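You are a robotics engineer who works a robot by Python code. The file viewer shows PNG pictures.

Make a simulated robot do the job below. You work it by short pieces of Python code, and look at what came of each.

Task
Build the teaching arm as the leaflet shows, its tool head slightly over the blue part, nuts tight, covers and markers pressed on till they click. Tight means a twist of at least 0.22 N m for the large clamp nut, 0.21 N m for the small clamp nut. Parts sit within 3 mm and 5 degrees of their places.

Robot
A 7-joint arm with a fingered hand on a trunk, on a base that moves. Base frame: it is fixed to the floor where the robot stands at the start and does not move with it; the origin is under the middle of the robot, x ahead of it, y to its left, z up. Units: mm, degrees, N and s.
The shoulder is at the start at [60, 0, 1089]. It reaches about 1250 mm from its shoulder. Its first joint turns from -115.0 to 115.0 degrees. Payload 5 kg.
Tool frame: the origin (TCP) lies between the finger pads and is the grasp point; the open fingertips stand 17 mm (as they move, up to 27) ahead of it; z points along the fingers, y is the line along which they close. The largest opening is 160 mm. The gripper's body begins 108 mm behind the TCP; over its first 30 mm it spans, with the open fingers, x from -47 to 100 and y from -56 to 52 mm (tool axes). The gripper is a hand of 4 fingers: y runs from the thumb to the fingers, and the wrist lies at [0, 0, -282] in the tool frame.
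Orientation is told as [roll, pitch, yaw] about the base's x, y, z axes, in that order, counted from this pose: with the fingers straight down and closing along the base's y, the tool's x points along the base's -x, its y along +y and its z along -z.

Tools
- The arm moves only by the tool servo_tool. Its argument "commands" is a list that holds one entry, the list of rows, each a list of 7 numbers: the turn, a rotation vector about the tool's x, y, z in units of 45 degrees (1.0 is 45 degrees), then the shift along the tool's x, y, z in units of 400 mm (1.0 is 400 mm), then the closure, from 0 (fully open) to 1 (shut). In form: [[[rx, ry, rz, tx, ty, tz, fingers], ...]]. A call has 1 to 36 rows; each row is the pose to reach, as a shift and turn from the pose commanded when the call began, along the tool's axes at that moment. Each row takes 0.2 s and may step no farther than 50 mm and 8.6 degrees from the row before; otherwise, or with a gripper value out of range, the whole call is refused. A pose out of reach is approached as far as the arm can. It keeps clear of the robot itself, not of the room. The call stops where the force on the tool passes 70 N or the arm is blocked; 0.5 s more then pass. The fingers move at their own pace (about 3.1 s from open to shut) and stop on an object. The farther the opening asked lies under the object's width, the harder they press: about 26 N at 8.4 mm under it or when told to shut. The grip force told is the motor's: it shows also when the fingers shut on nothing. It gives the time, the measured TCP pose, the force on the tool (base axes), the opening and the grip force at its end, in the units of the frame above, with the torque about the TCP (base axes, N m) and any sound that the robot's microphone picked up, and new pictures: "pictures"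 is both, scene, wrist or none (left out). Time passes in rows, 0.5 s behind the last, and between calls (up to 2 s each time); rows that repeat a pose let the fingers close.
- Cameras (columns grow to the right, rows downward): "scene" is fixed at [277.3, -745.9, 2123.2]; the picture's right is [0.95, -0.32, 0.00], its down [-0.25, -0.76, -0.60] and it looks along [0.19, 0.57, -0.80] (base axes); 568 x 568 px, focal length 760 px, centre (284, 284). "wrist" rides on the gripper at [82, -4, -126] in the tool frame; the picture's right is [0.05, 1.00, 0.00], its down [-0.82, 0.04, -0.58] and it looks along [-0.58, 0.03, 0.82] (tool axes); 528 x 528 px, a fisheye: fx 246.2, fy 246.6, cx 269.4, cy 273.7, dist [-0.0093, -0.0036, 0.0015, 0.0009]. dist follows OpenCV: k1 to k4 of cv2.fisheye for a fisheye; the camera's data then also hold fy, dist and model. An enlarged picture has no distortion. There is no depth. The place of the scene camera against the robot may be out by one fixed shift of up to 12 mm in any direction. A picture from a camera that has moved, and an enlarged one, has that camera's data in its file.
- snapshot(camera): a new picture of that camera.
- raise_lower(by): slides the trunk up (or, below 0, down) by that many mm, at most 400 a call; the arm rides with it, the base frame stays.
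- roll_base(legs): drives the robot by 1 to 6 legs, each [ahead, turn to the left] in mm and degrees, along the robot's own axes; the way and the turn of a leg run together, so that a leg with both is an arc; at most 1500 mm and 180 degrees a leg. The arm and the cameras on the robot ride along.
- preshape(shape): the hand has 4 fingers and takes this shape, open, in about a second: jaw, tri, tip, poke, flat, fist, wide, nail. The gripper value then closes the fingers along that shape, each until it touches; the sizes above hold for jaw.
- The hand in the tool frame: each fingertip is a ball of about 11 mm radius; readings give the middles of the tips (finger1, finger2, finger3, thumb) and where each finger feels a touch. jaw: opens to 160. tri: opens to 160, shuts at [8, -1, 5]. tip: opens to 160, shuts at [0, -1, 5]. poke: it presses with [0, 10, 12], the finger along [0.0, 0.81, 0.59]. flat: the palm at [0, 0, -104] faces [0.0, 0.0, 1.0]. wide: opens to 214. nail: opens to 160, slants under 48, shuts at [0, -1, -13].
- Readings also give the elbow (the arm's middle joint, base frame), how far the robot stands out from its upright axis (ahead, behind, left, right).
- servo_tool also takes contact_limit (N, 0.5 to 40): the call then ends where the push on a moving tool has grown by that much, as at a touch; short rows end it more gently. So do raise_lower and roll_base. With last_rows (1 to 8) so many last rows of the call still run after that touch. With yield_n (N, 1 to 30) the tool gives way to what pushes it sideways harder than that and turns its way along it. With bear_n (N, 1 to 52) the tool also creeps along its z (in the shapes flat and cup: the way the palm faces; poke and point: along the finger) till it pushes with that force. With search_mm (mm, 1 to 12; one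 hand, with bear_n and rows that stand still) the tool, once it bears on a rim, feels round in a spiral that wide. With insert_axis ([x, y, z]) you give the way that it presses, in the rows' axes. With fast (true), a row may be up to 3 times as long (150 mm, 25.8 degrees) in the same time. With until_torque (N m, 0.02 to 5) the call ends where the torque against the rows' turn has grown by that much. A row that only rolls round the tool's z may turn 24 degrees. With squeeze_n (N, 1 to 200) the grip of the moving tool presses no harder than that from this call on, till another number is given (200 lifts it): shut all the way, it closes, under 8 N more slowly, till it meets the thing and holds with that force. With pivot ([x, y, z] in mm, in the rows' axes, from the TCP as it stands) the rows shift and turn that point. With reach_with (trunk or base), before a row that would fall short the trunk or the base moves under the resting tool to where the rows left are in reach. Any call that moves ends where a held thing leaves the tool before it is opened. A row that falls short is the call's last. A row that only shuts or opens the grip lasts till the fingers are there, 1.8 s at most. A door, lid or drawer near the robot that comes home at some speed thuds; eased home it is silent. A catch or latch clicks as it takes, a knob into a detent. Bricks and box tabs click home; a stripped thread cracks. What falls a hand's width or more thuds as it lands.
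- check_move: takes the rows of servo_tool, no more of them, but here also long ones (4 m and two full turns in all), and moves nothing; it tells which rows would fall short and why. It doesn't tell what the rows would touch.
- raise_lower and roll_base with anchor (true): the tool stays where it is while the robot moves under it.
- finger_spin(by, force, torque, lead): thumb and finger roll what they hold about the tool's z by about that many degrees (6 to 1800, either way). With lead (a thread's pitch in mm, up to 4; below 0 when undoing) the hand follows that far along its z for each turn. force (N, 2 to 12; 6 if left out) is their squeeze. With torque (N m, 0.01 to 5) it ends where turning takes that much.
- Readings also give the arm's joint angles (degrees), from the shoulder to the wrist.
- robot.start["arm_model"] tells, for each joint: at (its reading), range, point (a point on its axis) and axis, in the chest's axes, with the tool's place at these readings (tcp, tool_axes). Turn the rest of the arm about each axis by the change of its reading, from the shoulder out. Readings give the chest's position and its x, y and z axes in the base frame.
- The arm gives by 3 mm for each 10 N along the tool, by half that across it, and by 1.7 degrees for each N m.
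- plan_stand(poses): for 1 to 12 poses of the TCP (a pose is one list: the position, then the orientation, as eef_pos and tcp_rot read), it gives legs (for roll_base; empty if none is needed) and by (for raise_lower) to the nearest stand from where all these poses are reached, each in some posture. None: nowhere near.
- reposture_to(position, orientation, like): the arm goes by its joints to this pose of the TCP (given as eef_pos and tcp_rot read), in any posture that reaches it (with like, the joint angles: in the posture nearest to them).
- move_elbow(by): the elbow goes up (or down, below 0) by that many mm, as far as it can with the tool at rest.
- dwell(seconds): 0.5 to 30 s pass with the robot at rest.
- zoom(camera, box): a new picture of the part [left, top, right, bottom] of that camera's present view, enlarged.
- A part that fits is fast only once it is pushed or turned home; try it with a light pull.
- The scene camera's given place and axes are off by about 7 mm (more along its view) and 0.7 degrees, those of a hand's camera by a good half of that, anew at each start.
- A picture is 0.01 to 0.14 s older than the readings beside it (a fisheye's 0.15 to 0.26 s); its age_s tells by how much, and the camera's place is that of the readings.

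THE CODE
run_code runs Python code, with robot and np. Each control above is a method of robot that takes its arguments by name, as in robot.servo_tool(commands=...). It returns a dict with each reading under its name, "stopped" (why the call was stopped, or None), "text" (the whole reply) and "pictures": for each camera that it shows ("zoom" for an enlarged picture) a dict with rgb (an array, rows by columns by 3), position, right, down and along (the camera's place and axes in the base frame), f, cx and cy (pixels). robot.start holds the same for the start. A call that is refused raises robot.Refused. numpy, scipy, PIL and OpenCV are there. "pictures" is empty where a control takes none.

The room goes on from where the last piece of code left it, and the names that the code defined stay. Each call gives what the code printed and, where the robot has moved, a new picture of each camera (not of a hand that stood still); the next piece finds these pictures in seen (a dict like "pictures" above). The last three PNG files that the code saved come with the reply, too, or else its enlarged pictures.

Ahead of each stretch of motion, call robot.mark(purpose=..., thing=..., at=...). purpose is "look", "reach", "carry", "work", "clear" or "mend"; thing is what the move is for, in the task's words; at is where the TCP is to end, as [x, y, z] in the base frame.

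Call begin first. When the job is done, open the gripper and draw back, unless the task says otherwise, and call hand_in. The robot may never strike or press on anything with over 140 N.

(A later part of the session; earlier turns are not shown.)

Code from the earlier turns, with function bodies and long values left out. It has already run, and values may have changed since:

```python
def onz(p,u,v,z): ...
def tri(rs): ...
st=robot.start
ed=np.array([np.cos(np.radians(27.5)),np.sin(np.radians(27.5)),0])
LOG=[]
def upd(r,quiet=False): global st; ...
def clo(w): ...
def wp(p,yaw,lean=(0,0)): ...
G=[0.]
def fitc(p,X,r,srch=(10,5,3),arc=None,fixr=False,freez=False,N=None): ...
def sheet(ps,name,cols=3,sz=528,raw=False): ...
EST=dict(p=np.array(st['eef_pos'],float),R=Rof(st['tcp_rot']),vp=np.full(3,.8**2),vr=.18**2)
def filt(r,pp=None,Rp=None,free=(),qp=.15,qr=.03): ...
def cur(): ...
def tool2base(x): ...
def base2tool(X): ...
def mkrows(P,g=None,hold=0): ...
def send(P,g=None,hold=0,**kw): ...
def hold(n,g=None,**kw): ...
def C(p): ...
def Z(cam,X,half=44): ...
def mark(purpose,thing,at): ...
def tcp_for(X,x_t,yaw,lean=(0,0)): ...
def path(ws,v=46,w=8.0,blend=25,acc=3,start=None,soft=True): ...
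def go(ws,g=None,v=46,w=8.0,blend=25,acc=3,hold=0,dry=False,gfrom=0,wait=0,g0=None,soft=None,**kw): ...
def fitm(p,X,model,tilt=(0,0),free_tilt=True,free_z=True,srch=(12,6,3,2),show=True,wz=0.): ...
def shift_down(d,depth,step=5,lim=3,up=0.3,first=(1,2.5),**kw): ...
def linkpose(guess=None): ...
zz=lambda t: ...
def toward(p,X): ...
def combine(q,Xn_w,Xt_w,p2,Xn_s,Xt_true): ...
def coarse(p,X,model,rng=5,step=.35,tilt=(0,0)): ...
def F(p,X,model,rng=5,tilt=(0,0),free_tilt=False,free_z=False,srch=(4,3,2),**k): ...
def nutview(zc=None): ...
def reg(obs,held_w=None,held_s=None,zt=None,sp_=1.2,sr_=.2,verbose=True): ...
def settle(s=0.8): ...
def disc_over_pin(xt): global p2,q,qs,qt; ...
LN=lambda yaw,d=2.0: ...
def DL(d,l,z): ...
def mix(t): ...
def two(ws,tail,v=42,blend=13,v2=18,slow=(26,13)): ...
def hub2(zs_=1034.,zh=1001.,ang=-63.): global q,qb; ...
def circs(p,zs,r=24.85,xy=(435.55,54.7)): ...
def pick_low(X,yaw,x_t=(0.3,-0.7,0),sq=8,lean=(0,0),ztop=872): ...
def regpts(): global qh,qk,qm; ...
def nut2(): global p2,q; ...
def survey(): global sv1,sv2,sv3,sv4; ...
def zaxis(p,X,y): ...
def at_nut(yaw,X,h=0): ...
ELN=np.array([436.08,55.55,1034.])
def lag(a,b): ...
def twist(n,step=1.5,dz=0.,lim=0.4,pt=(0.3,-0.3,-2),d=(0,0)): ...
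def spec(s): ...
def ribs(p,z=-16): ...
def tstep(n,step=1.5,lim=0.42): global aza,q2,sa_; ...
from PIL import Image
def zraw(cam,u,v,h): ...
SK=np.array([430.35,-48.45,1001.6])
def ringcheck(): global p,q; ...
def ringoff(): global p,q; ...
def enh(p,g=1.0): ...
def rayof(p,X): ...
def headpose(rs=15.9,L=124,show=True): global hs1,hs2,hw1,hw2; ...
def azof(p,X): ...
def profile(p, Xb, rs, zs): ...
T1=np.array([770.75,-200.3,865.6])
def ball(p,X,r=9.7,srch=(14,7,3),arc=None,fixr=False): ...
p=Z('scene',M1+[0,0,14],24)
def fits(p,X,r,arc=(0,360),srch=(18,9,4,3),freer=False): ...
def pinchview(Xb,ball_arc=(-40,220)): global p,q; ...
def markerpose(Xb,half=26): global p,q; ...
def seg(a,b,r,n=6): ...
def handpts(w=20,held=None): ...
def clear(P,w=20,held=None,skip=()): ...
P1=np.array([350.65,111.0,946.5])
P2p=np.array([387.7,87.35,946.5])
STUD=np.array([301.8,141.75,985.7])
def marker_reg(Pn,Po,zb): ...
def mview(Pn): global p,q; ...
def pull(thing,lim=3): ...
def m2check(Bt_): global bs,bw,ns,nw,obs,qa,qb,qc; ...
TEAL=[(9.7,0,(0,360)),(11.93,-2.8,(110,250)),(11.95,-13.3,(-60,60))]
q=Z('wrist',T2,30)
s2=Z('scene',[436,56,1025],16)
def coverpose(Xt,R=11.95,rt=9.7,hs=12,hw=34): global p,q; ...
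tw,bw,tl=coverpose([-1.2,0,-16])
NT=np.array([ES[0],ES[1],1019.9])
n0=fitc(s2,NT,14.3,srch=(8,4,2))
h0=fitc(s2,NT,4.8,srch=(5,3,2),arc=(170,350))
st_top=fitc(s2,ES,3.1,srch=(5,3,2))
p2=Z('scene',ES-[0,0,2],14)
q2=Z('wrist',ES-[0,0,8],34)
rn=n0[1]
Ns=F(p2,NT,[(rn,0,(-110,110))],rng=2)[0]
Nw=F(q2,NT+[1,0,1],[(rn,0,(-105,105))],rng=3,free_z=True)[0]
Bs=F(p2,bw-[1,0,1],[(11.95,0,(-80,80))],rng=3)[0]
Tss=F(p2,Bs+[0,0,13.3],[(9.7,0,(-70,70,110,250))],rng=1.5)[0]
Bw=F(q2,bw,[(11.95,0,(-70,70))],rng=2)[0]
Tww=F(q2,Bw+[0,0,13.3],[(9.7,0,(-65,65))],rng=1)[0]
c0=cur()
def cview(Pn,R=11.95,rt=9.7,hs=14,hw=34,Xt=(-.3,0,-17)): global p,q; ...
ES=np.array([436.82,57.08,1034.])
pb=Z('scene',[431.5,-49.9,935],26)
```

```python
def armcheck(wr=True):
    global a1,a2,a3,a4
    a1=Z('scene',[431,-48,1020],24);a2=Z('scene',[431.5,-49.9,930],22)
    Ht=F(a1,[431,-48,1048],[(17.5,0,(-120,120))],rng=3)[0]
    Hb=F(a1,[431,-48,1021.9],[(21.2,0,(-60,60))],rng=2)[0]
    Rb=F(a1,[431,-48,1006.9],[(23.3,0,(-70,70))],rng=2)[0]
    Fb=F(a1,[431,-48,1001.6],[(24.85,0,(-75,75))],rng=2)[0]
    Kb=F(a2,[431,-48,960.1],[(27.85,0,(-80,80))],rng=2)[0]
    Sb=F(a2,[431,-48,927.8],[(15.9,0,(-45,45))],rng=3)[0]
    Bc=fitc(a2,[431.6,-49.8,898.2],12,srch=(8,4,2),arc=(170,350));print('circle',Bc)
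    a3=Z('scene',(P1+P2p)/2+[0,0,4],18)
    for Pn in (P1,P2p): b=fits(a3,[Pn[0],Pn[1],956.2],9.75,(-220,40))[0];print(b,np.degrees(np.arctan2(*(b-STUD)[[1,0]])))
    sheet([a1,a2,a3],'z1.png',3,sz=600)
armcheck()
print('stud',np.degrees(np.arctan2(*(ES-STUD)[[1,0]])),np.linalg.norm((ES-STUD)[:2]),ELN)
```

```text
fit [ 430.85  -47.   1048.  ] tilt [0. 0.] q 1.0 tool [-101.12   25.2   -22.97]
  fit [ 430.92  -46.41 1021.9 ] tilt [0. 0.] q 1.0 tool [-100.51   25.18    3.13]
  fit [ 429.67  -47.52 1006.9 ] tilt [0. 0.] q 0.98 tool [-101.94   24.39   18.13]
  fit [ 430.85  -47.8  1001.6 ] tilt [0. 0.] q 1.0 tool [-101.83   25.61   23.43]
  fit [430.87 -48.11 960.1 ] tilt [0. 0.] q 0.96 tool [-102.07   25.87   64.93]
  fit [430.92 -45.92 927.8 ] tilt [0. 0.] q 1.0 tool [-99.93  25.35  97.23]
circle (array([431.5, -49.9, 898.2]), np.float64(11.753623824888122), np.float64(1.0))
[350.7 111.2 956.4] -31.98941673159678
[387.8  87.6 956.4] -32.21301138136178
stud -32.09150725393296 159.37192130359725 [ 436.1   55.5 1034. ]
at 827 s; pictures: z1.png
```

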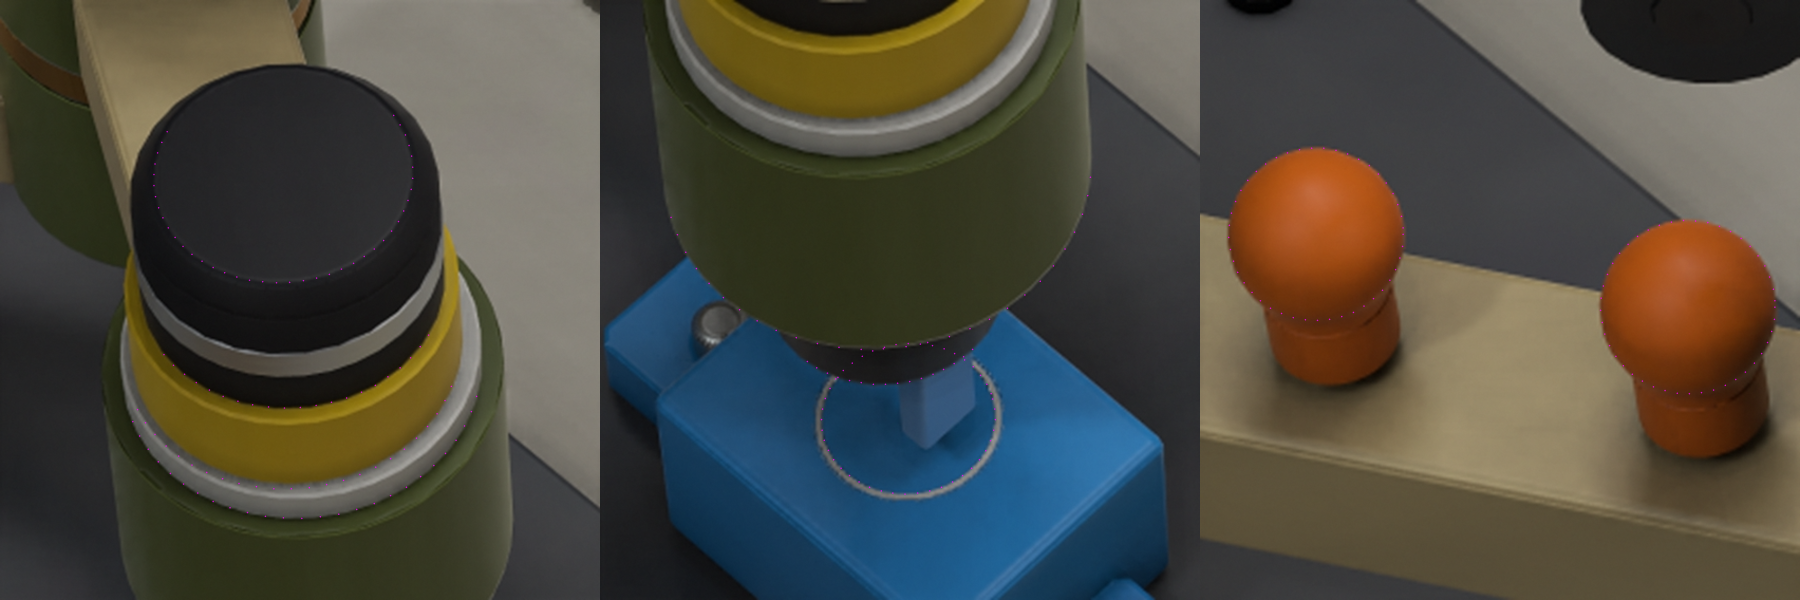

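```python
w1=Z('wrist',[431,-48,1022],48);w2=Z('wrist',[431,-48,1022],22)
Ht_w=F(w1,[432,-48.5,1050],[(17.5,0,(-120,120))],rng=4)[0]
Hb_w=F(w1,[432,-48.5,1024],[(21.2,0,(-60,60))],rng=3)[0]
Rb_w=F(w1,[431,-48.5,1008.5],[(23.3,0,(-70,70))],rng=3)[0]
Fb_w=F(w1,[432,-48.5,1003],[(24.85,0,(-70,70))],rng=3)[0]
a1['_ov']=[]
S={'top':F(a1,[431,-48,1048],[(17.5,0,(-120,120))],rng=3)[0],'collar':F(a1,[431,-48,1021.9],[(21.2,0,(-60,60))],rng=2)[0],'ringb':F(a1,[431,-48,1006.9],[(23.3,0,(-70,70))],rng=2)[0],'flangeb':F(a1,[431,-48,1001.6],[(24.85,0,(-75,75))],rng=2)[0]}
for n,Xw_ in (('top',Ht_w),('collar',Hb_w),('ringb',Rb_w),('flangeb',Fb_w)): print(n,tri([rayof(w1,Xw_),rayof(a1,S[n])]))
sheet([w1,enh(w2,.7).astype(np.uint8)],'z1.png',2,sz=750)
```

```text
fit [ 432.07  -50.91 1050.  ] tilt [0. 0.] q 0.76 tool [-104.46   27.57  -24.98]
  fit [ 431.2   -52.17 1024.  ] tilt [0. 0.] q 1.0 tool [-105.91   27.22    1.03]
  fit [ 431.06  -51.73 1008.5 ] tilt [0. 0.] q 1.0 tool [-105.51   27.01   16.53]
  fit [ 431.88  -50.94 1003.  ] tilt [0. 0.] q 0.9 tool [-104.49   27.56   22.03]
  fit [ 430.85  -47.   1048.  ] tilt [0. 0.] q 1.0 tool [-101.12   25.2   -22.97]
  fit [ 430.92  -46.41 1021.9 ] tilt [0. 0.] q 1.0 tool [-100.51   25.18    3.13]
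  fit [ 429.67  -47.52 1006.9 ] tilt [0. 0.] q 0.98 tool [-101.94   24.39   18.13]
  fit [ 430.85  -47.8  1001.6 ] tilt [0. 0.] q 1.0 tool [-101.83   25.61   23.43]
top (array([ 431.4,  -49.1, 1050.9]), [1.0, 1.0])
collar (array([ 431. ,  -49.2, 1026. ]), [0.7, 0.7])
ringb (array([ 430.3,  -49.6, 1009.9]), [1.1, 1.1])
flangeb (array([ 431.3,  -49.5, 1004. ]), [0.8, 0.8])
at 827 s; pictures: z1.png
```

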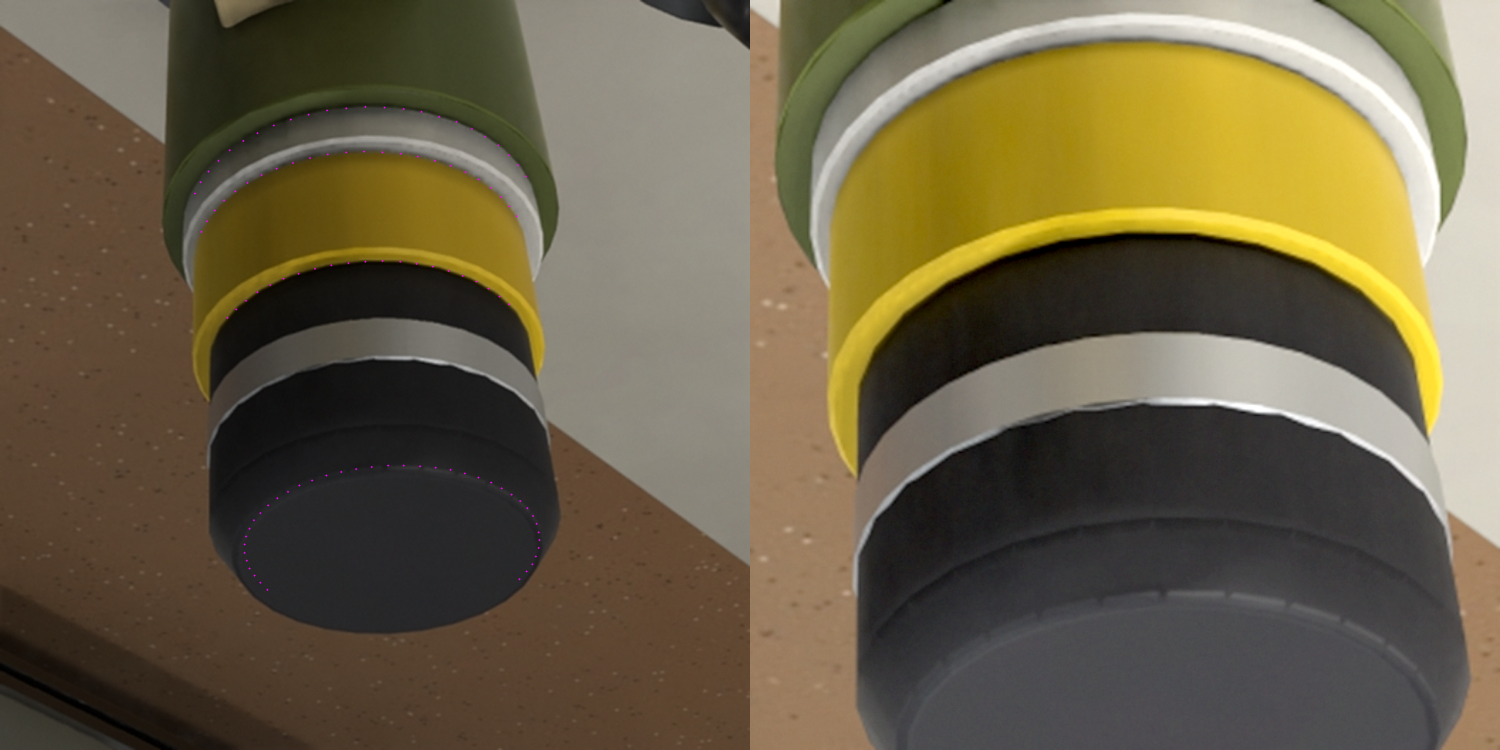

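```python
CW=np.array([255.0,170.9,964.9])
P=path([wp([436,57,1080],-108),wp([260,168,1030],-45),wp([255,171,953],-45)])
rows,_=mkrows(P);print(robot.check_move(commands=[rows])['text'])
print(robot.plan_stand(poses=[[255,171,953,0,0,-45],[282,309,849,0,0,-45],[302,142,975,0,0,-45],[771,-200,849,0,0,-45]])['text'])
```

```text
would fall short: row 11, 12, 13, 14, 15 (row 11: joint 4 at its end (1 is at the shoulder); short by 21.0 mm and 0.0 degrees; the last pose is in reach with the trunk moved by -50.0 mm; with reach_with the robot looks for a place from which the rows are in reach)
fingertips at the last pose, as now bent (base frame): [[300.0, 260.0, 948.0], [267.0, 185.0, 964.0], [341.0, 217.0, 949.0], [238.0, 155.0, 966.0]]
legs: [[0.0, -90.0], [75.0, 0.0], [0.0, 90.0]]
by: 0.0
at 827 s; pictures: scene, wrist
```

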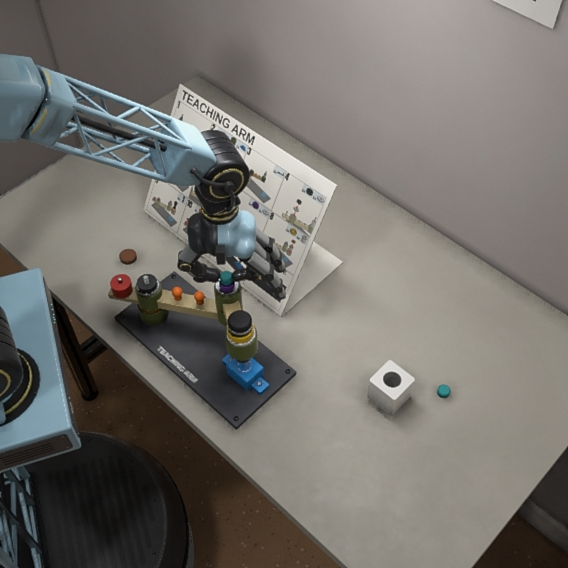

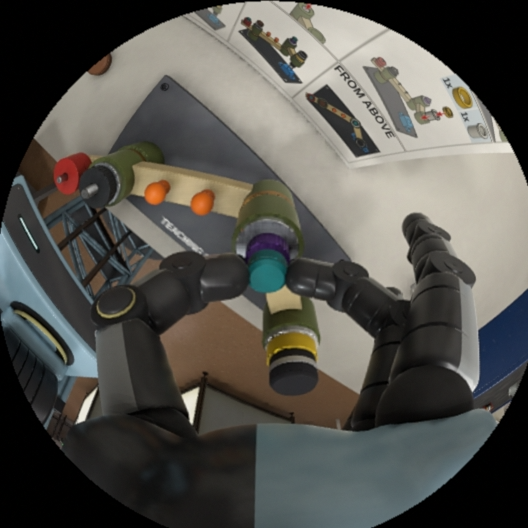

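```python
b=C(robot.snapshot(camera='scene')['pictures']['scene'])
for u,v in ((60,302),(150,386),(250,480),(340,563)): X=onz(b,u,v,852.3);print('table edge',X,round(X[:2]@ed[:2]))
for z in (1050,1100,1150):
    print(z,onz(b,39,269,z),onz(b,79,447,z))
w=C(robot.snapshot(camera='wrist')['pictures']['wrist'])
z1=zraw('wrist',50,260,95)
Image.fromarray(z1['rgb']).save('z1.png')
Image.fromarray(b['rgb'][240:568,0:328]).resize((984,984),Image.LANCZOS).save('z2.png')
print([ (l['t'],l.get('chest position')) for l in LOG if l.get('chest position') is not None][::25])
```

```text
table edge [126.5 242.8 852.3] 224
table edge [256.2  -7.2 852.3] 224
table edge [ 378.7 -245.3  852.3] 223
table edge [ 474.6 -427.5  852.3] 224
1050 [ 125.4  170.5 1050. ] [ 134.2 -191.7 1050. ]
1100 [ 132.4  126.9 1100. ] [ 140.7 -218.2 1100. ]
1150 [ 139.3   83.3 1150. ] [ 147.2 -244.7 1150. ]
Traceback (most recent call last):
  File "code270", line 6, in <module>
    z1=zraw('wrist',50,260,95)
  File "code205", line 1, in zraw
    def zraw(cam,u,v,h): return robot.zoom(camera=cam,box=[int(u-h),int(v-h),int(u+h),int(v+h)])['pictures']['zoom']
                                ~~~~~~~~~~^^^^^^^^^^^^^^^^^^^^^^^^^^^^^^^^^^^^^^^^^^^^^^^^^^^^^^
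Refused: -45 is not a number from 0 to 528
at 827 s; pictures: none, as the robot has not moved
```

```python
c0=cur()
mark('clear','teal cover',c0+[0,0,36,0,0,0])
r=hold(1,clo(36))
e=tcp_for([T1[0]+1.5,T1[1]-.5,882],(0.3,0,0),-45)
ws=[c0+[0,0,34,0,0,0],wp([520,10,1085],-100),wp([740,-170,1000],-52),e+[0,0,40,0,0,0],e]
P=go(ws,dry=True,blend=14);clear(np.vstack([P,e-[0,0,32,0,0,0]]),48,skip=('estud',))
```

```text
t 828.9 pos [438.6, 58.0, 1025.3] rot [-0.3, -0.1, -108.1] F [0.4, -0.4, 0.3] T [-0.01, 0.0, -0.01] w 36.2 gf 0.1 stopped None
    mean force: [-0.15, -0.4, 0.17]
    fingertips: [[30.2, 124.8, -14.8], [-0.4, 28.9, -11.7], [-30.1, 124.1, -13.6], [0.1, -30.6, -13.9]]
    joint angles: [-6.2, 2.8, 1.1, 129.6, -0.1, 47.8, 25.7]
    joints allow a turn about the tool's z of: [140.0, -200.0]
17 every row is in reach
clearance (mm,row): {'head': (46, np.float64(3.6)), 'elbow': (0, np.float64(0.0)), 'main': (82, np.float64(0.0)), 'cw': (142, np.float64(0.0)), 'stand': (30, np.float64(11.8)), 'm1': (66, np.float64(0.0)), 'm2': (42, np.float64(0.0)), 'leaflet': (82, np.float64(0.0))}
at 829 s; pictures: scene, wrist
```

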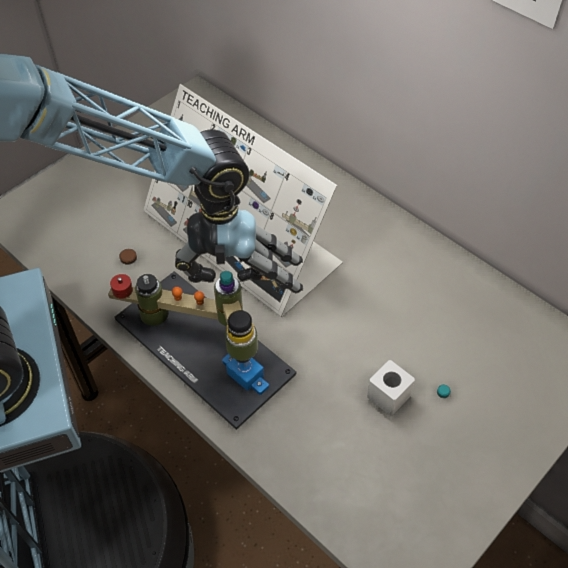

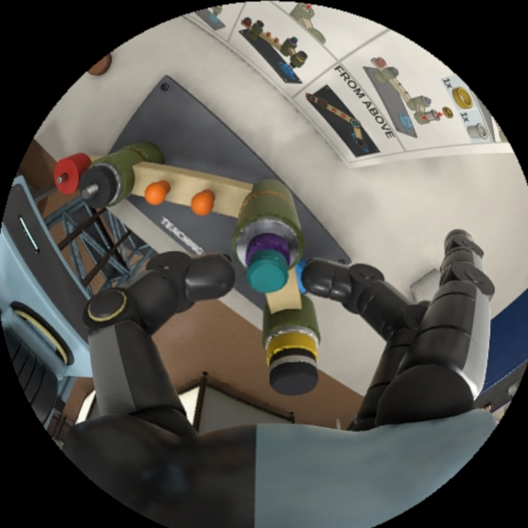

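```python
ws=[c0+[0,0,50,0,0,0],wp([520,10,1088],-100),wp([740,-170,1000],-52),e+[0,0,40,0,0,0],e]
mark('reach','second teal cover',[e[0],e[1],850])
r=go(ws,g=[clo(36)]*3+[clo(31)]*40,blend=12) if False else None
P=path(ws,blend=12);r=send(P,[clo(36)]*3+[clo(31)]*(len(P)-3))
settle(.6)
q=Z('wrist',T1,30);Xc=F(q,T1+[1.5,0,0],TEAL,rng=5,free_z=True)[0]
s2=Z('scene',[436,56,1025],16);E1=F(s2,[436.9,57,1025.9],[(11.95,0,(-80,80)),(9.7,13.3,(0,360))],rng=3)[0]
s3=Z('scene',CW-[0,0,8],14);CWs=fitc(s3,CW,2.4,srch=(8,4,2));print(CWs)
DT=fitc(s3,[CW[0],CW[1],953.8],20.3,srch=(10,5,3));print(DT)
print(F(s3,[CW[0],CW[1],963.3],[(3.95,0,(60,300))],rng=2)[0])
sheet([q,s2,s3],'z1.png',3)
```

```text
t 832.8 pos [773.9, -199.1, 882.7] rot [0.2, -0.3, -44.9] F [-0.1, 0.5, -0.8] T [-0.01, -0.02, -0.05] w 32.1 gf 0.1 stopped None
    fingertips: [[30.1, 124.8, -14.2], [0.2, 25.7, -12.6], [-30.1, 124.1, -13.6], [0.6, -29.4, -14.4]]
    joint angles: [17.4, 46.8, 4.2, 79.1, -3.6, 53.8, -57.3]
    joints allow a turn about the tool's z of: [270.0, -140.0]
   est [ 773.24 -199.98  882.46] innov [1.44 1.91 0.7 ] [-0.07 -0.35  0.1 ]
   est [ 773.44 -199.62  882.68] innov [0.56 0.98 0.54] [-0.05 -0.24  0.07]
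  fit [ 772.26 -199.71  865.05] tilt [0. 0.] q 0.88 tool [ 0.82 -0.93 17.63]
  fit [ 436.97   57.11 1025.9 ] tilt [0. 0.] q 0.93 tool [ 419.14  -55.78 -144.4 ]
(array([254.4, 171.3, 964.9]), np.float64(2.3321387548402157), np.float64(0.9249999999999999))
(array([254.8, 171.1, 953.8]), np.float64(19.905193003337274), np.float64(0.7083333333333333))
  fit [254.43 171.69 963.3 ] tilt [0. 0.] q 1.0 tool [ 629.43 -103.76  -82.42]
[254.4 171.7 963.3]
at 833 s; pictures: scene, wrist, z1.png
```

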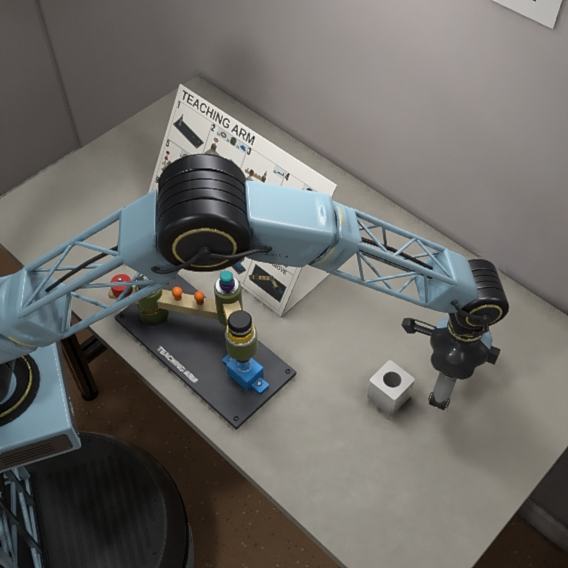

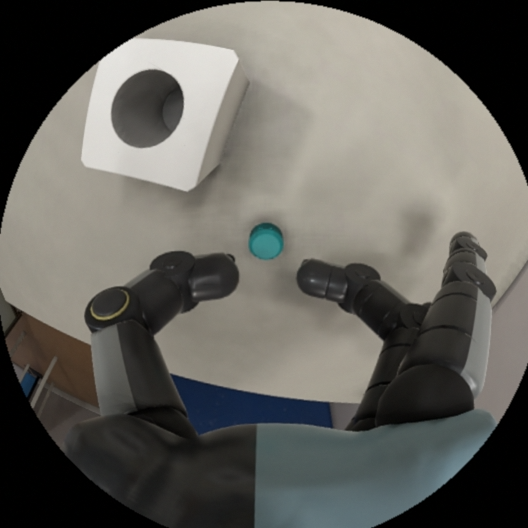

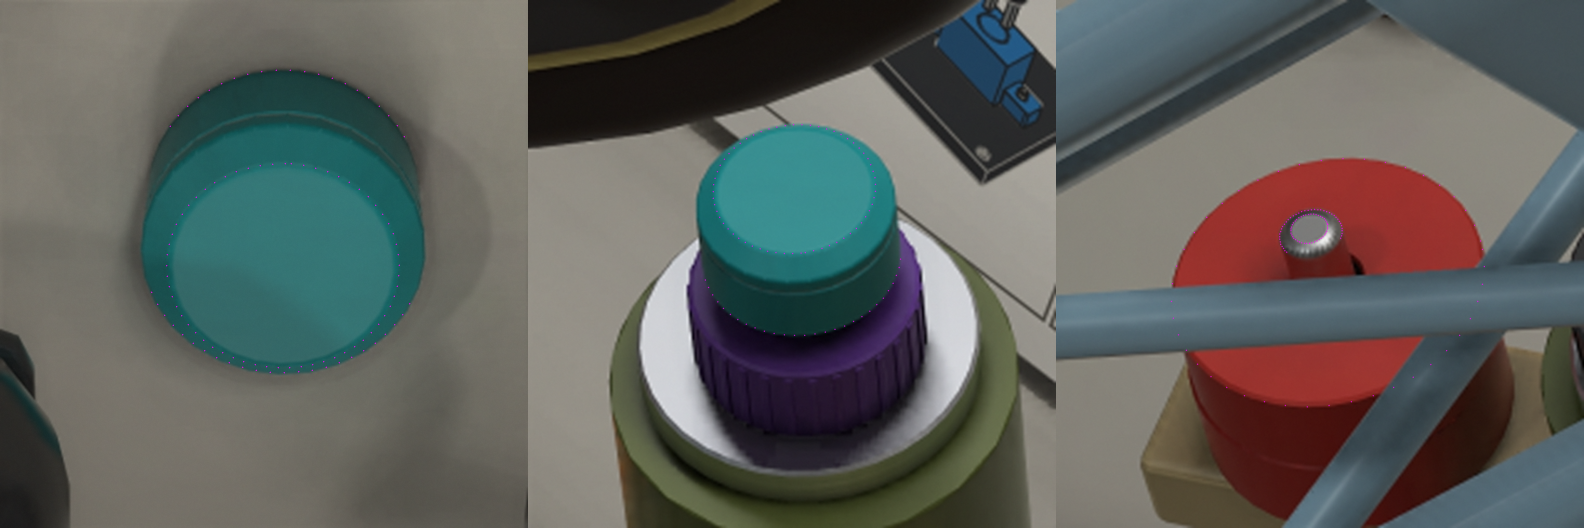

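```python
r=pick_low(Xc,-45,x_t=(0.3,0.3,0),sq=8)
q1=Z('wrist',tool2base([0,0,-12]),34);Xc=F(q1,tool2base([0.3,0.5,-16.5]),[(9.7,0,(-50,50,130,230)),(11.95,-13.3,(-40,40)),(11.93,-2.8,(140,220))],rng=4,free_z=True)[0]
Xt=base2tool(Xc)
c=cur();mark('carry','second teal cover',[255,171,968])
if st['grip_width']>15 and np.abs(Xt[:2]).max()<2.5:
    r=send([c+[0,0,z,0,0,0] for z in (2,5,9,16,27,43,63,86,106,118,122)],1)
    tw,bw,tl=coverpose([Xt[0],Xt[1],-16.5])
s3=Z('scene',CW-[0,0,8],14);CWs=fitc(s3,CW,2.4,srch=(8,4,2));print(CWs)
DT=fitc(s3,[CW[0],CW[1],953.8],20.0,srch=(10,5,3));print(DT)
sheet([q1,q,s3],'z1.png',3)
```

```text
t 836.0 pos [771.7, -200.8, 848.7] rot [0.2, 0.0, -44.7] F [0.4, 0.6, 2.2] T [-0.04, -0.01, 0.02] w 32.3 gf 0.1 stopped None
    fingertips: [[30.7, 124.8, -14.6], [0.2, 25.7, -12.6], [-30.1, 124.1, -13.6], [-0.5, -28.1, -14.2]]
    touch: [-, [-1.3, 19.7, -1.7], -, [0.3, -28.0, -2.5]]
    joint angles: [17.5, 49.1, 4.1, 79.6, -3.8, 51.5, -57.4]
    joints allow a turn about the tool's z of: [270.0, -140.0]
   est [ 772.1  -200.33  846.84] innov [-0.56 -0.67  2.7 ] [ 0.14 -0.14  0.3 ]
no touch
  fit [ 773.53 -199.31  864.69] tilt [0. 0.] q 0.79 tool [ -0.3    1.74 -17.85]
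t 838.7 pos [771.3, -200.9, 969.5] rot [0.2, 0.0, -44.7] F [-0.6, -0.3, -0.6] T [0.01, 0.02, -0.02] w 15.1 gf 8.3 stopped None
    fingertips: [[29.9, 95.5, 4.5], [-0.2, 17.4, -11.9], [-30.2, 102.5, 2.0], [-1.1, -21.9, -14.2]]
    touch: [-, [-1.9, 9.9, -3.8], -, [0.4, -13.6, -2.5]]
    joint angles: [17.9, 42.1, 4.8, 76.2, -3.5, 61.9, -57.6]
    joints allow a turn about the tool's z of: [260.0, -140.0]
   est [ 771.87 -200.49  969.04] innov [-0.8  -0.57  0.66] [ 0.11 -0.11  0.23]
  fit [ 768.47 -197.15  987.34] tilt [1.49 0.02] q 0.42 tool [  4.76  -0.01 -18.3 ]
(array([254.7, 170.8, 964.9]), np.float64(2.718018955286738), np.float64(0.8749999999999999))
(array([254.6, 170.1, 953.8]), np.float64(20.439758634460826), np.float64(0.3))
at 839 s; pictures: scene, wrist, z1.png
```

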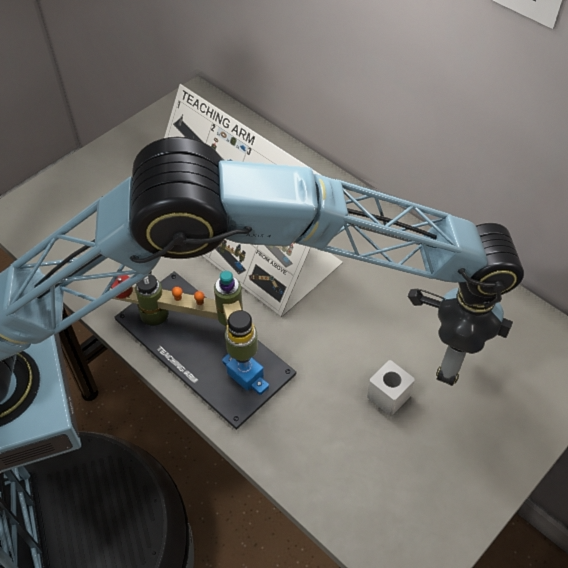

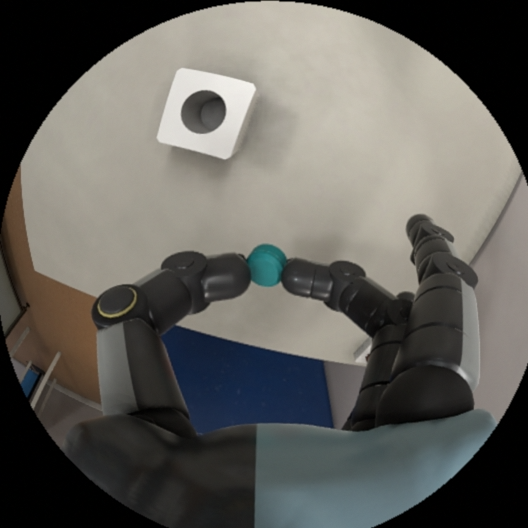

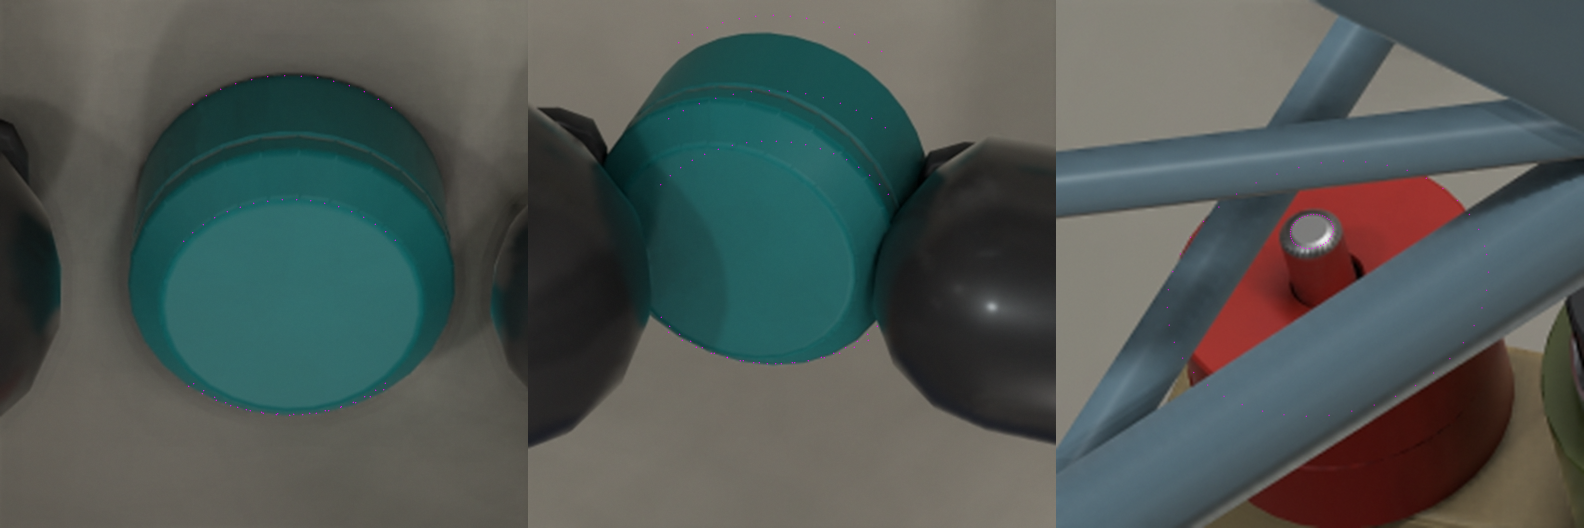

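```python
X=tool2base([0,-2,-11]);q=Z('wrist',X-[0,0,3],34)
best=None
for tx in (-26,-20,-14):
    for ty in (-6,0,6):
        t0=(EST['R']@np.array([tx,ty,0.]))[:2]
        for sgn in (1,-1):
            qq=dict(q,_ov=[])
            o=fitm(qq,coarse(qq,X,[(9.7,0,(-70,100)),(11.95,-13.3,(-50,50)),(11.95,-2.8,(-50,60,150,220))],4,.5,tilt=sgn*t0),[(9.7,0,(-70,100)),(11.95,-13.3,(-50,50)),(11.95,-2.8,(-50,60,150,220))],tilt=sgn*t0,srch=(8,5,3,2),show=False)
            if best is None or o[2]>best[0][2]: best=(o,qq)
print(best[0],base2tool(best[0][0]),EST['R'].T@np.r_[best[0][1],0])
sheet([best[1]],'z1.png',1,sz=700)
```

```text
(array([ 770.7, -203.4,  979. ]), array([ 14.1, -10.3]), 0.8525641025641025) [ -1.2  -2.9 -10. ] [-17.3   2.7   0. ]
at 839 s; pictures: z1.png
```

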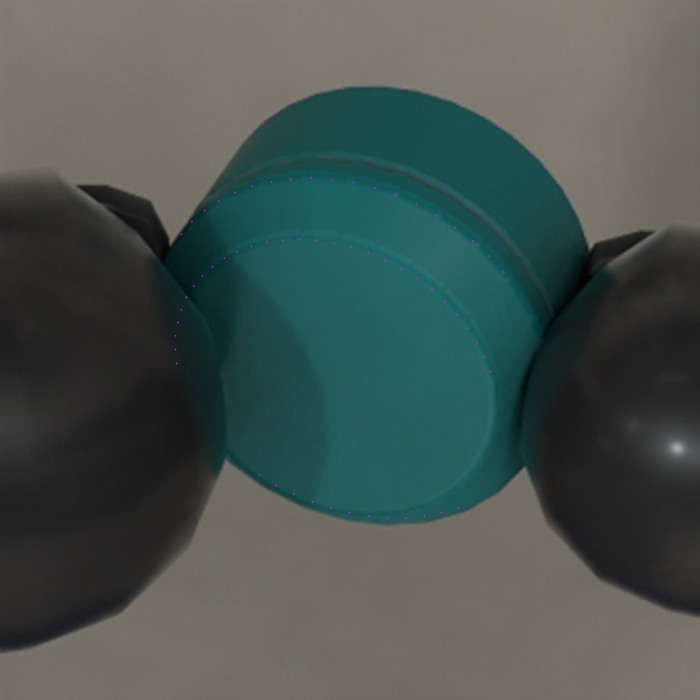

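```python
c=cur();e=c.copy();e[2]=864
mark('mend','second teal cover',[e[0],e[1],849])
r=go([e],g=1,v=30,acc=4)
c=cur()
r=send([c-[0,0,z,0,0,0] for z in (2,4,6,8,10,12,14)],1,contact_limit=2.5)
r=hold(1,clo(32))
q=Z('wrist',tool2base([0,0,-8]),38);Xc=F(q,[cur()[0],cur()[1],864.8],[(9.7,0,(0,360)),(11.95,-13.3,(-40,40)),(11.93,-2.8,(140,220))],rng=5,free_z=True,free_tilt=True)[0]
sheet([q],'z1.png',1)
```

```text
t 840.7 pos [771.6, -197.7, 864.4] rot [0.3, 0.0, -44.7] F [-0.5, 0.1, -0.6] T [0.04, -0.06, 0.0] w 15.1 gf 8.2 stopped None
    fingertips: [[30.1, 94.4, 3.4], [-0.2, 17.4, -11.9], [-30.0, 95.9, 3.7], [-1.1, -21.9, -14.2]]
    touch: [-, [-2.5, 9.7, -4.4], [-29.9, 95.8, 14.2], [-0.8, -13.8, -1.9]]
    joint angles: [17.7, 48.0, 4.6, 79.5, -4.0, 52.7, -57.2]
    joints allow a turn about the tool's z of: [270.0, -140.0]
   est [ 771.8  -199.73  864.11] innov [-0.27  2.79  0.4 ] [ 0.16 -0.16  0.18]
t 841.8 pos [771.3, -198.6, 863.1] rot [0.4, 0.0, -44.9] F [-1.3, 0.7, 0.9] T [0.07, -0.09, 0.04] w 15.1 gf 8.2 stopped stopped in row 3: the force on the tool changed by as much as was asked; the commanded pose now lies on the row's line, as far along as the tool got
    fingertips: [[30.2, 94.9, 3.5], [-0.2, 17.4, -11.9], [-30.0, 95.9, 3.7], [-1.1, -21.9, -14.2]]
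    touch: [[30.4, 94.1, 13.9], [-1.7, 9.8, -4.0], [-30.2, 95.6, 13.9], [-0.9, -13.4, -2.2]]
    joint angles: [17.8, 48.0, 4.7, 79.6, -3.9, 52.4, -57.3]
    joints allow a turn about the tool's z of: [270.0, -140.0]
    stopped in row 3: the force on the tool changed by as much as was asked; the commanded pose now lies on the row's line, as far along as the tool got
   est [ 771.68 -199.47  863.1 ] innov [-0.5   1.13  0.  ] [ 0.2  -0.2  -0.05]
t 843.4 pos [771.2, -198.7, 862.6] rot [0.1, 0.2, -44.8] F [-0.1, -0.1, 0.1] T [-0.03, -0.02, 0.01] w 31.5 gf 0.0 stopped None
    mean force: [-0.26, -0.21, 1.07]
    fingertips: [[30.3, 124.3, -13.9], [0.1, 26.5, -12.6], [-30.3, 124.5, -15.0], [0.1, -29.0, -14.2]]
    joint angles: [17.7, 48.1, 4.5, 79.4, -4.1, 52.7, -57.1]
    joints allow a turn about the tool's z of: [270.0, -140.0]
  fit [ 773.7  -203.08  863.31] tilt [-0.51 -0.43] q 0.85 tool [-3.98 -1.14 -0.21]
at 843 s; pictures: scene, wrist, z1.png
```

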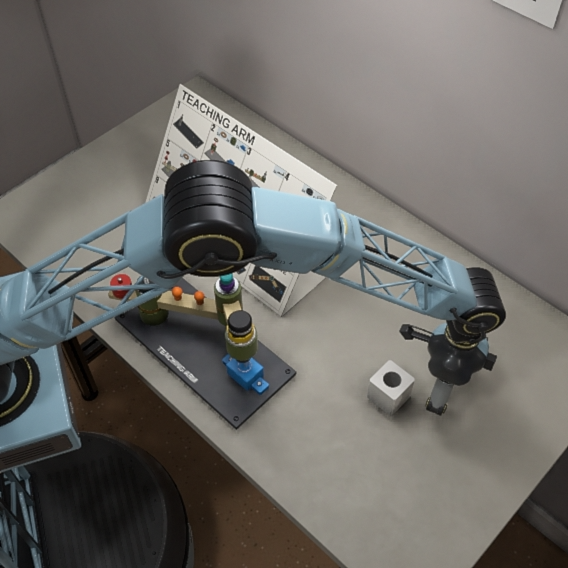

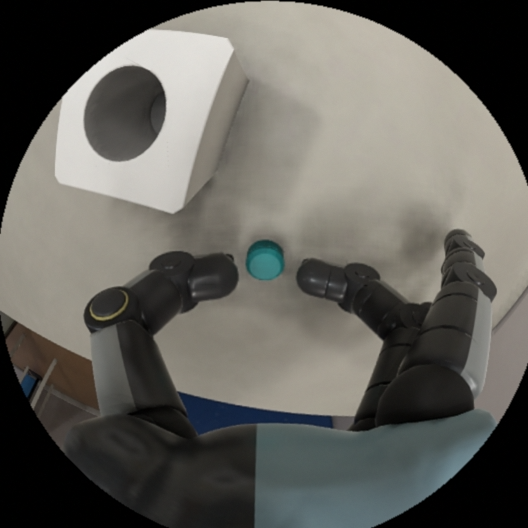

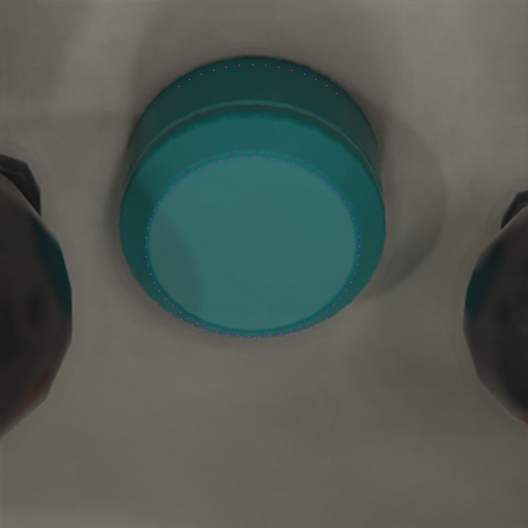

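```python
q=Z('wrist',Xc,30)
M_=[(9.7,0,(0,360)),(11.95,-13.3,(-60,60)),(11.93,-2.8,(-40,40,110,250))]
Xc=F(q,[772.8,-202.2,865.5],M_,rng=3,free_z=True,srch=(6,4,3,2))[0]
def pick_low2(X,yaw,x_t=(0.3,0.3,0),sq=8,z0=None):
    z0=min(872,cur()[2]-1) if z0 is None else z0
    e=tcp_for([X[0],X[1],z0],x_t,yaw)
    zs=list(np.arange(z0-3.5,853,-3.5))+[851.5,849.5,847.5,845.5,843.5,841.5]
    r=send(np.vstack([path([e],v=6,acc=1,soft=False),[e-[0,0,z0-z,0,0,0] for z in zs]]),contact_limit=2.5)
    p0=EST['p'].copy();R0_=EST['R'].copy()
    if p0[2]>852.5: print('stopped high');return False
    r=send([cur()]*2,[G[0],1],bear_n=3,squeeze_n=sq)
    EST.update(p=p0-[0,0,.9],R=R0_);return r['grasp_force']>3
ok=pick_low2(Xc,-45)
q1=Z('wrist',tool2base([0,0,-12]),34);Xc=F(q1,tool2base([0.3,0.5,-17]),[(9.7,0,(-50,50,130,230)),(11.95,-13.3,(-40,40)),(11.93,-2.8,(-40,40,140,220))],rng=4,free_z=True,free_tilt=True)[0]
sheet([q,q1],'z1.png',2)
```

```text
fit [ 772.75 -202.16  865.32] tilt [0. 0.] q 0.9 tool [-2.66 -1.14 -2.23]
t 845.4 pos [773.5, -203.2, 849.4] rot [0.1, 0.2, -44.8] F [1.3, 0.8, 1.0] T [-0.04, 0.03, 0.02] w 32.0 gf 0.0 stopped stopped in row 8: the force on the tool changed by as much as was asked; the commanded pose now lies on the row's line, as far along as the tool got
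    fingertips: [[29.2, 125.1, -15.7], [0.1, 26.5, -12.6], [-30.3, 124.5, -15.0], [0.1, -29.0, -14.2]]
    touch: [-, [-3.7, 19.7, -1.0], -, [0.0, -29.5, -1.5]]
    joint angles: [17.9, 49.3, 4.5, 79.1, -4.2, 51.8, -57.3]
    joints allow a turn about the tool's z of: [270.0, -140.0]
    stopped in row 8: the force on the tool changed by as much as was asked; the commanded pose now lies on the row's line, as far along as the tool got
   est [ 772.91 -202.71  849.4 ] innov [ 0.75 -0.62  0.  ] [0.21 0.07 0.2 ]
t 846.5 pos [773.4, -204.0, 848.1] rot [0.1, 0.2, -44.8] F [0.6, -0.1, 2.3] T [0.0, 0.01, 0.01] w 21.7 gf 8.1 stopped None
    mean force: [-0.12, -0.39, 2.22]
    fingertips: [[30.1, 123.8, -14.2], [-0.1, 19.4, -11.3], [-29.7, 123.1, -14.2], [0.4, -25.3, -13.9]]
    touch: [-, [-0.3, 11.8, -9.6], -, [0.3, -19.3, -7.4]]
    joint angles: [17.9, 49.2, 4.5, 79.3, -4.2, 51.7, -57.3]
    joints allow a turn about the tool's z of: [270.0, -140.0]
   est [ 773.01 -202.97  848.1 ] innov [ 0.49 -1.29 -1.3 ] [0.17 0.06 0.16]
  fit [ 770.62 -200.88  866.63] tilt [0.04 0.12] q 0.94 tool [  2.93  -0.31 -18.13]
at 847 s; pictures: scene, wrist, z1.png
```

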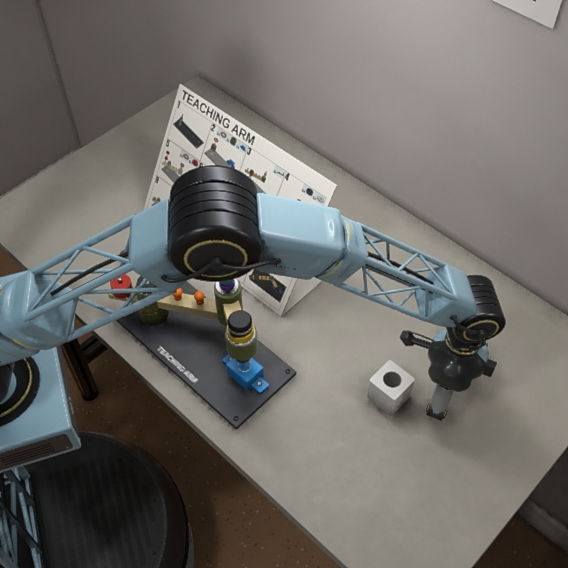

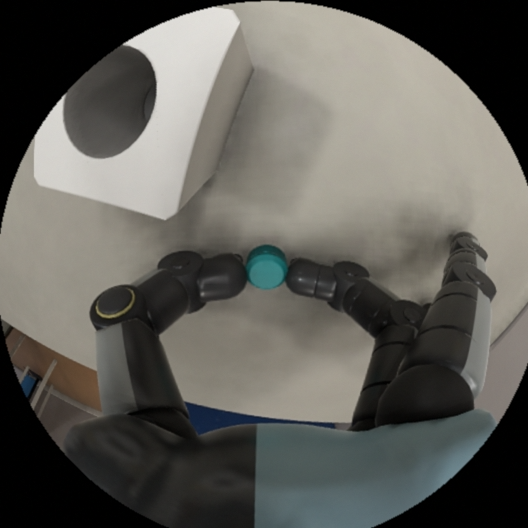

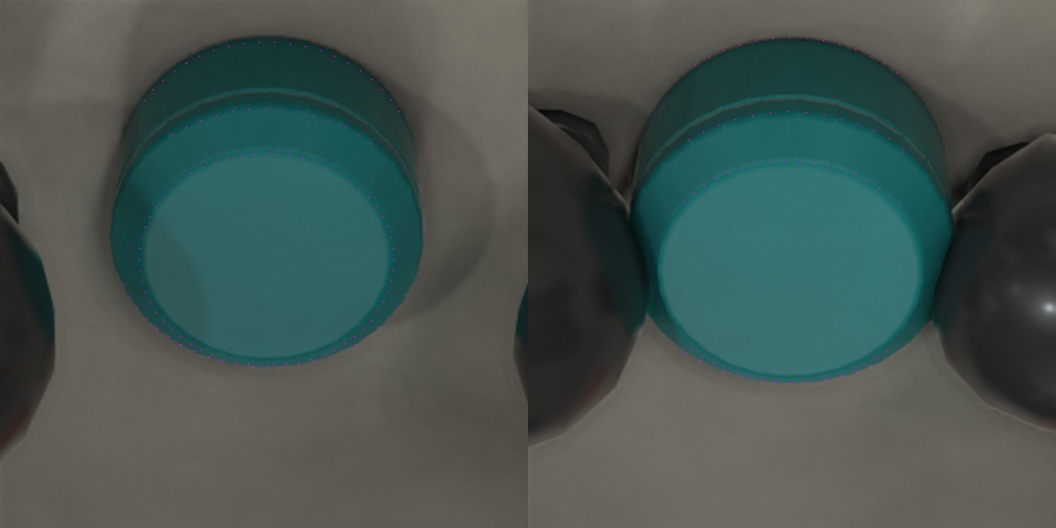

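```python
c=cur();mark('carry','second teal cover',[255,171,968])
r=send([c+[0,0,z,0,0,0] for z in (2,5,9,15,22,30)],1)
tw,bw,tl=coverpose([2.5,0,-17])
sheet([q1,q],'z1.png',2)
```

```text
t 848.3 pos [771.6, -201.9, 875.0] rot [0.1, 0.2, -44.8] F [-0.2, -1.2, -0.5] T [0.0, 0.0, -0.02] w 18.0 gf 8.0 stopped None
    fingertips: [[29.7, 95.1, 4.7], [-0.2, 17.7, -11.8], [-29.8, 93.9, 4.1], [-0.3, -23.1, -14.2]]
    touch: [-, [0.7, 10.7, -12.3], -, [0.5, -12.9, -11.6]]
    joint angles: [18.0, 47.5, 4.7, 79.0, -4.1, 53.8, -57.3]
    joints allow a turn about the tool's z of: [270.0, -140.0]
   est [ 772.66 -202.56  876.72] innov [-1.31  0.81 -3.5 ] [0.17 0.06 0.16]
  fit [ 770.38 -201.3   894.43] tilt [1.7  0.29] q 0.89 tool [  2.52  -0.71 -17.71]
at 848 s; pictures: scene, wrist, z1.png
```

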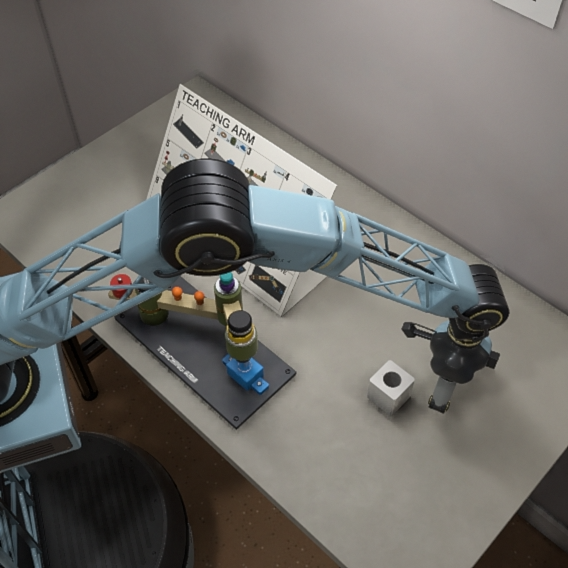

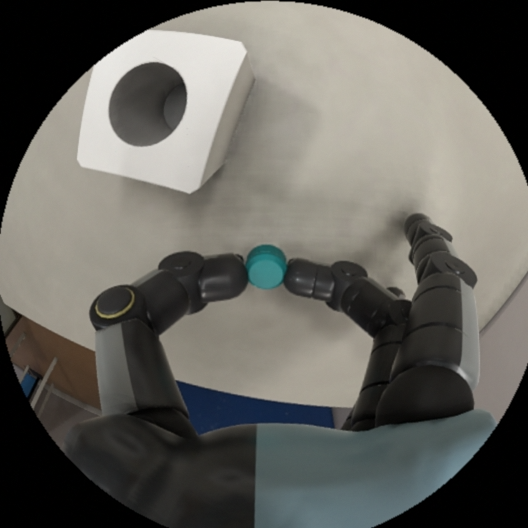

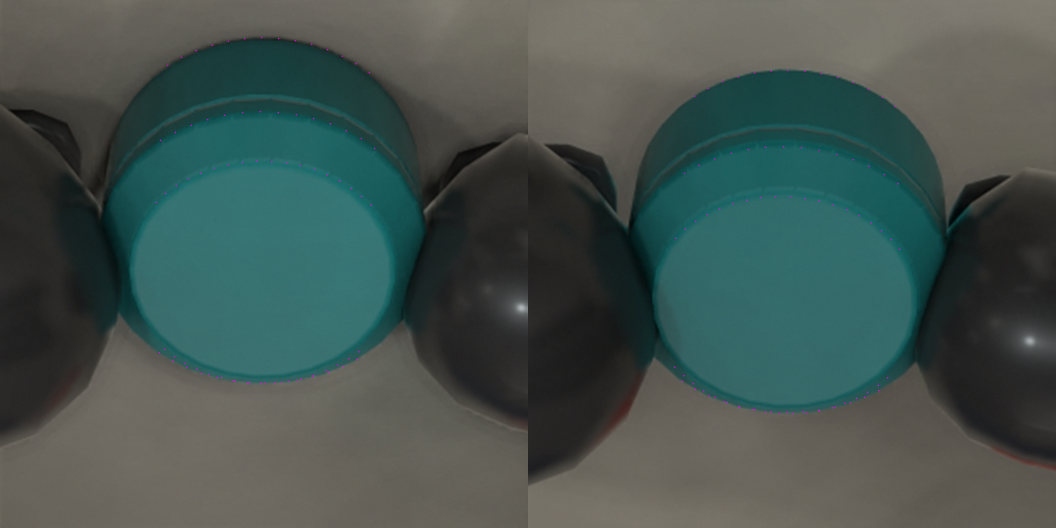

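```python
Bt=base2tool(bw);print(Bt)
CW=np.array([254.5,171.2,964.9])
ws=[wp([766,-196,955],-45),wp([560,-40,1092],-47),wp([410,95,1092],-50),wp([328,171,1040],-52)]
P=go(ws,dry=True,v=38,acc=5,blend=18);clear(np.vstack([P,wp([256,171,1040],-52),wp([256,171,954],-52)]),44,(0,0,-9,12),skip=('cw',))
mark('carry','second teal cover',[256,170,968])
r=go(ws,g=1,v=38,acc=5,blend=18)
r=robot.roll_base(legs=[[-72,0]]);upd(r);filt(r)
tw,bw,tl=coverpose([2.5,-.7,-17.5])
s3=Z('scene',CW-[0,0,8],14);CWs=fitc(s3,CW,2.35,srch=(8,4,2),fixr=True);print(CWs)
DT=fitc(s3,[CW[0],CW[1],953.8],20.0,srch=(10,5,3));print(DT)
q3=Z('wrist',CW,26);CWw=F(q3,CW,[(2.35,0,(0,360))],rng=5)[0];DTw=F(q3,CW-[0,0,11.1],[(20,0,(0,360))],rng=5,free_z=True)[0]
sheet([q,s3,q3],'z1.png',3)
```

```text
[ 2.8 -0.5 -4.4]
24 every row is in reach
clearance (mm,row): {'head': (35, np.float64(14.1)), 'elbow': (64, np.float64(16.3)), 'estud': (33, np.float64(16.0)), 'main': (13, np.float64(25.5)), 'stand': (32, np.float64(3.4)), 'm1': (69, np.float64(26.0)), 'm2': (89, np.float64(18.7)), 'leaflet': (68, np.float64(12.1))}
t 853.5 pos [328.1, 171.3, 1042.6] rot [0.0, 0.0, -52.1] F [0.1, 0.1, 0.4] T [0.04, 0.01, 0.0] w 17.9 gf 7.8 stopped None
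    fingertips: [[29.7, 95.1, 4.7], [-0.2, 17.7, -11.8], [-29.8, 93.9, 4.1], [-0.3, -23.1, -14.2]]
    touch: [-, [0.8, 10.0, -11.9], -, [0.9, -13.2, -11.8]]
    joint angles: [-4.1, -7.0, 22.2, 136.9, 3.3, 49.7, -13.8]
    joints allow a turn about the tool's z of: [190.0, -160.0]
   est [ 328.06  171.19 1041.75] innov [0.1 0.3 2.6] [ 0.   0.  -0.1]
t 854.5 pos [255.8, 172.6, 1041.4] rot [-0.2, -0.1, -52.0] F [0.1, 0.3, 0.1] T [0.02, 0.08, 0.0] w 17.9 gf 7.7 stopped None
    fingertips: [[29.7, 95.1, 4.7], [-0.2, 17.7, -11.8], [-29.8, 93.9, 4.1], [-0.3, -23.1, -14.2]]
    touch: [-, [-0.2, 9.9, -12.5], -, [1.0, -12.3, -11.9]]
    joint angles: [-4.1, -7.0, 22.2, 136.9, 3.3, 49.7, -13.8]
  fit [ 253.79  174.57 1059.27] tilt [0.23 0.55] q 0.91 tool [  2.76  -0.44 -17.87]
(array([255. , 171.6, 964.9]), 2.35, np.float64(0.7))
(array([254.8, 171. , 953.8]), np.float64(19.892347550432536), np.float64(0.975))
  fit [255.69 174.07 964.9 ] tilt [0. 0.] q 0.93 tool [ 1.36  1.08 76.49]
  fit [256.23 173.5  951.7 ] tilt [0. 0.] q 1.0 tool [ 0.6   1.2  89.69]
at 855 s; pictures: scene, wrist, z1.png
```

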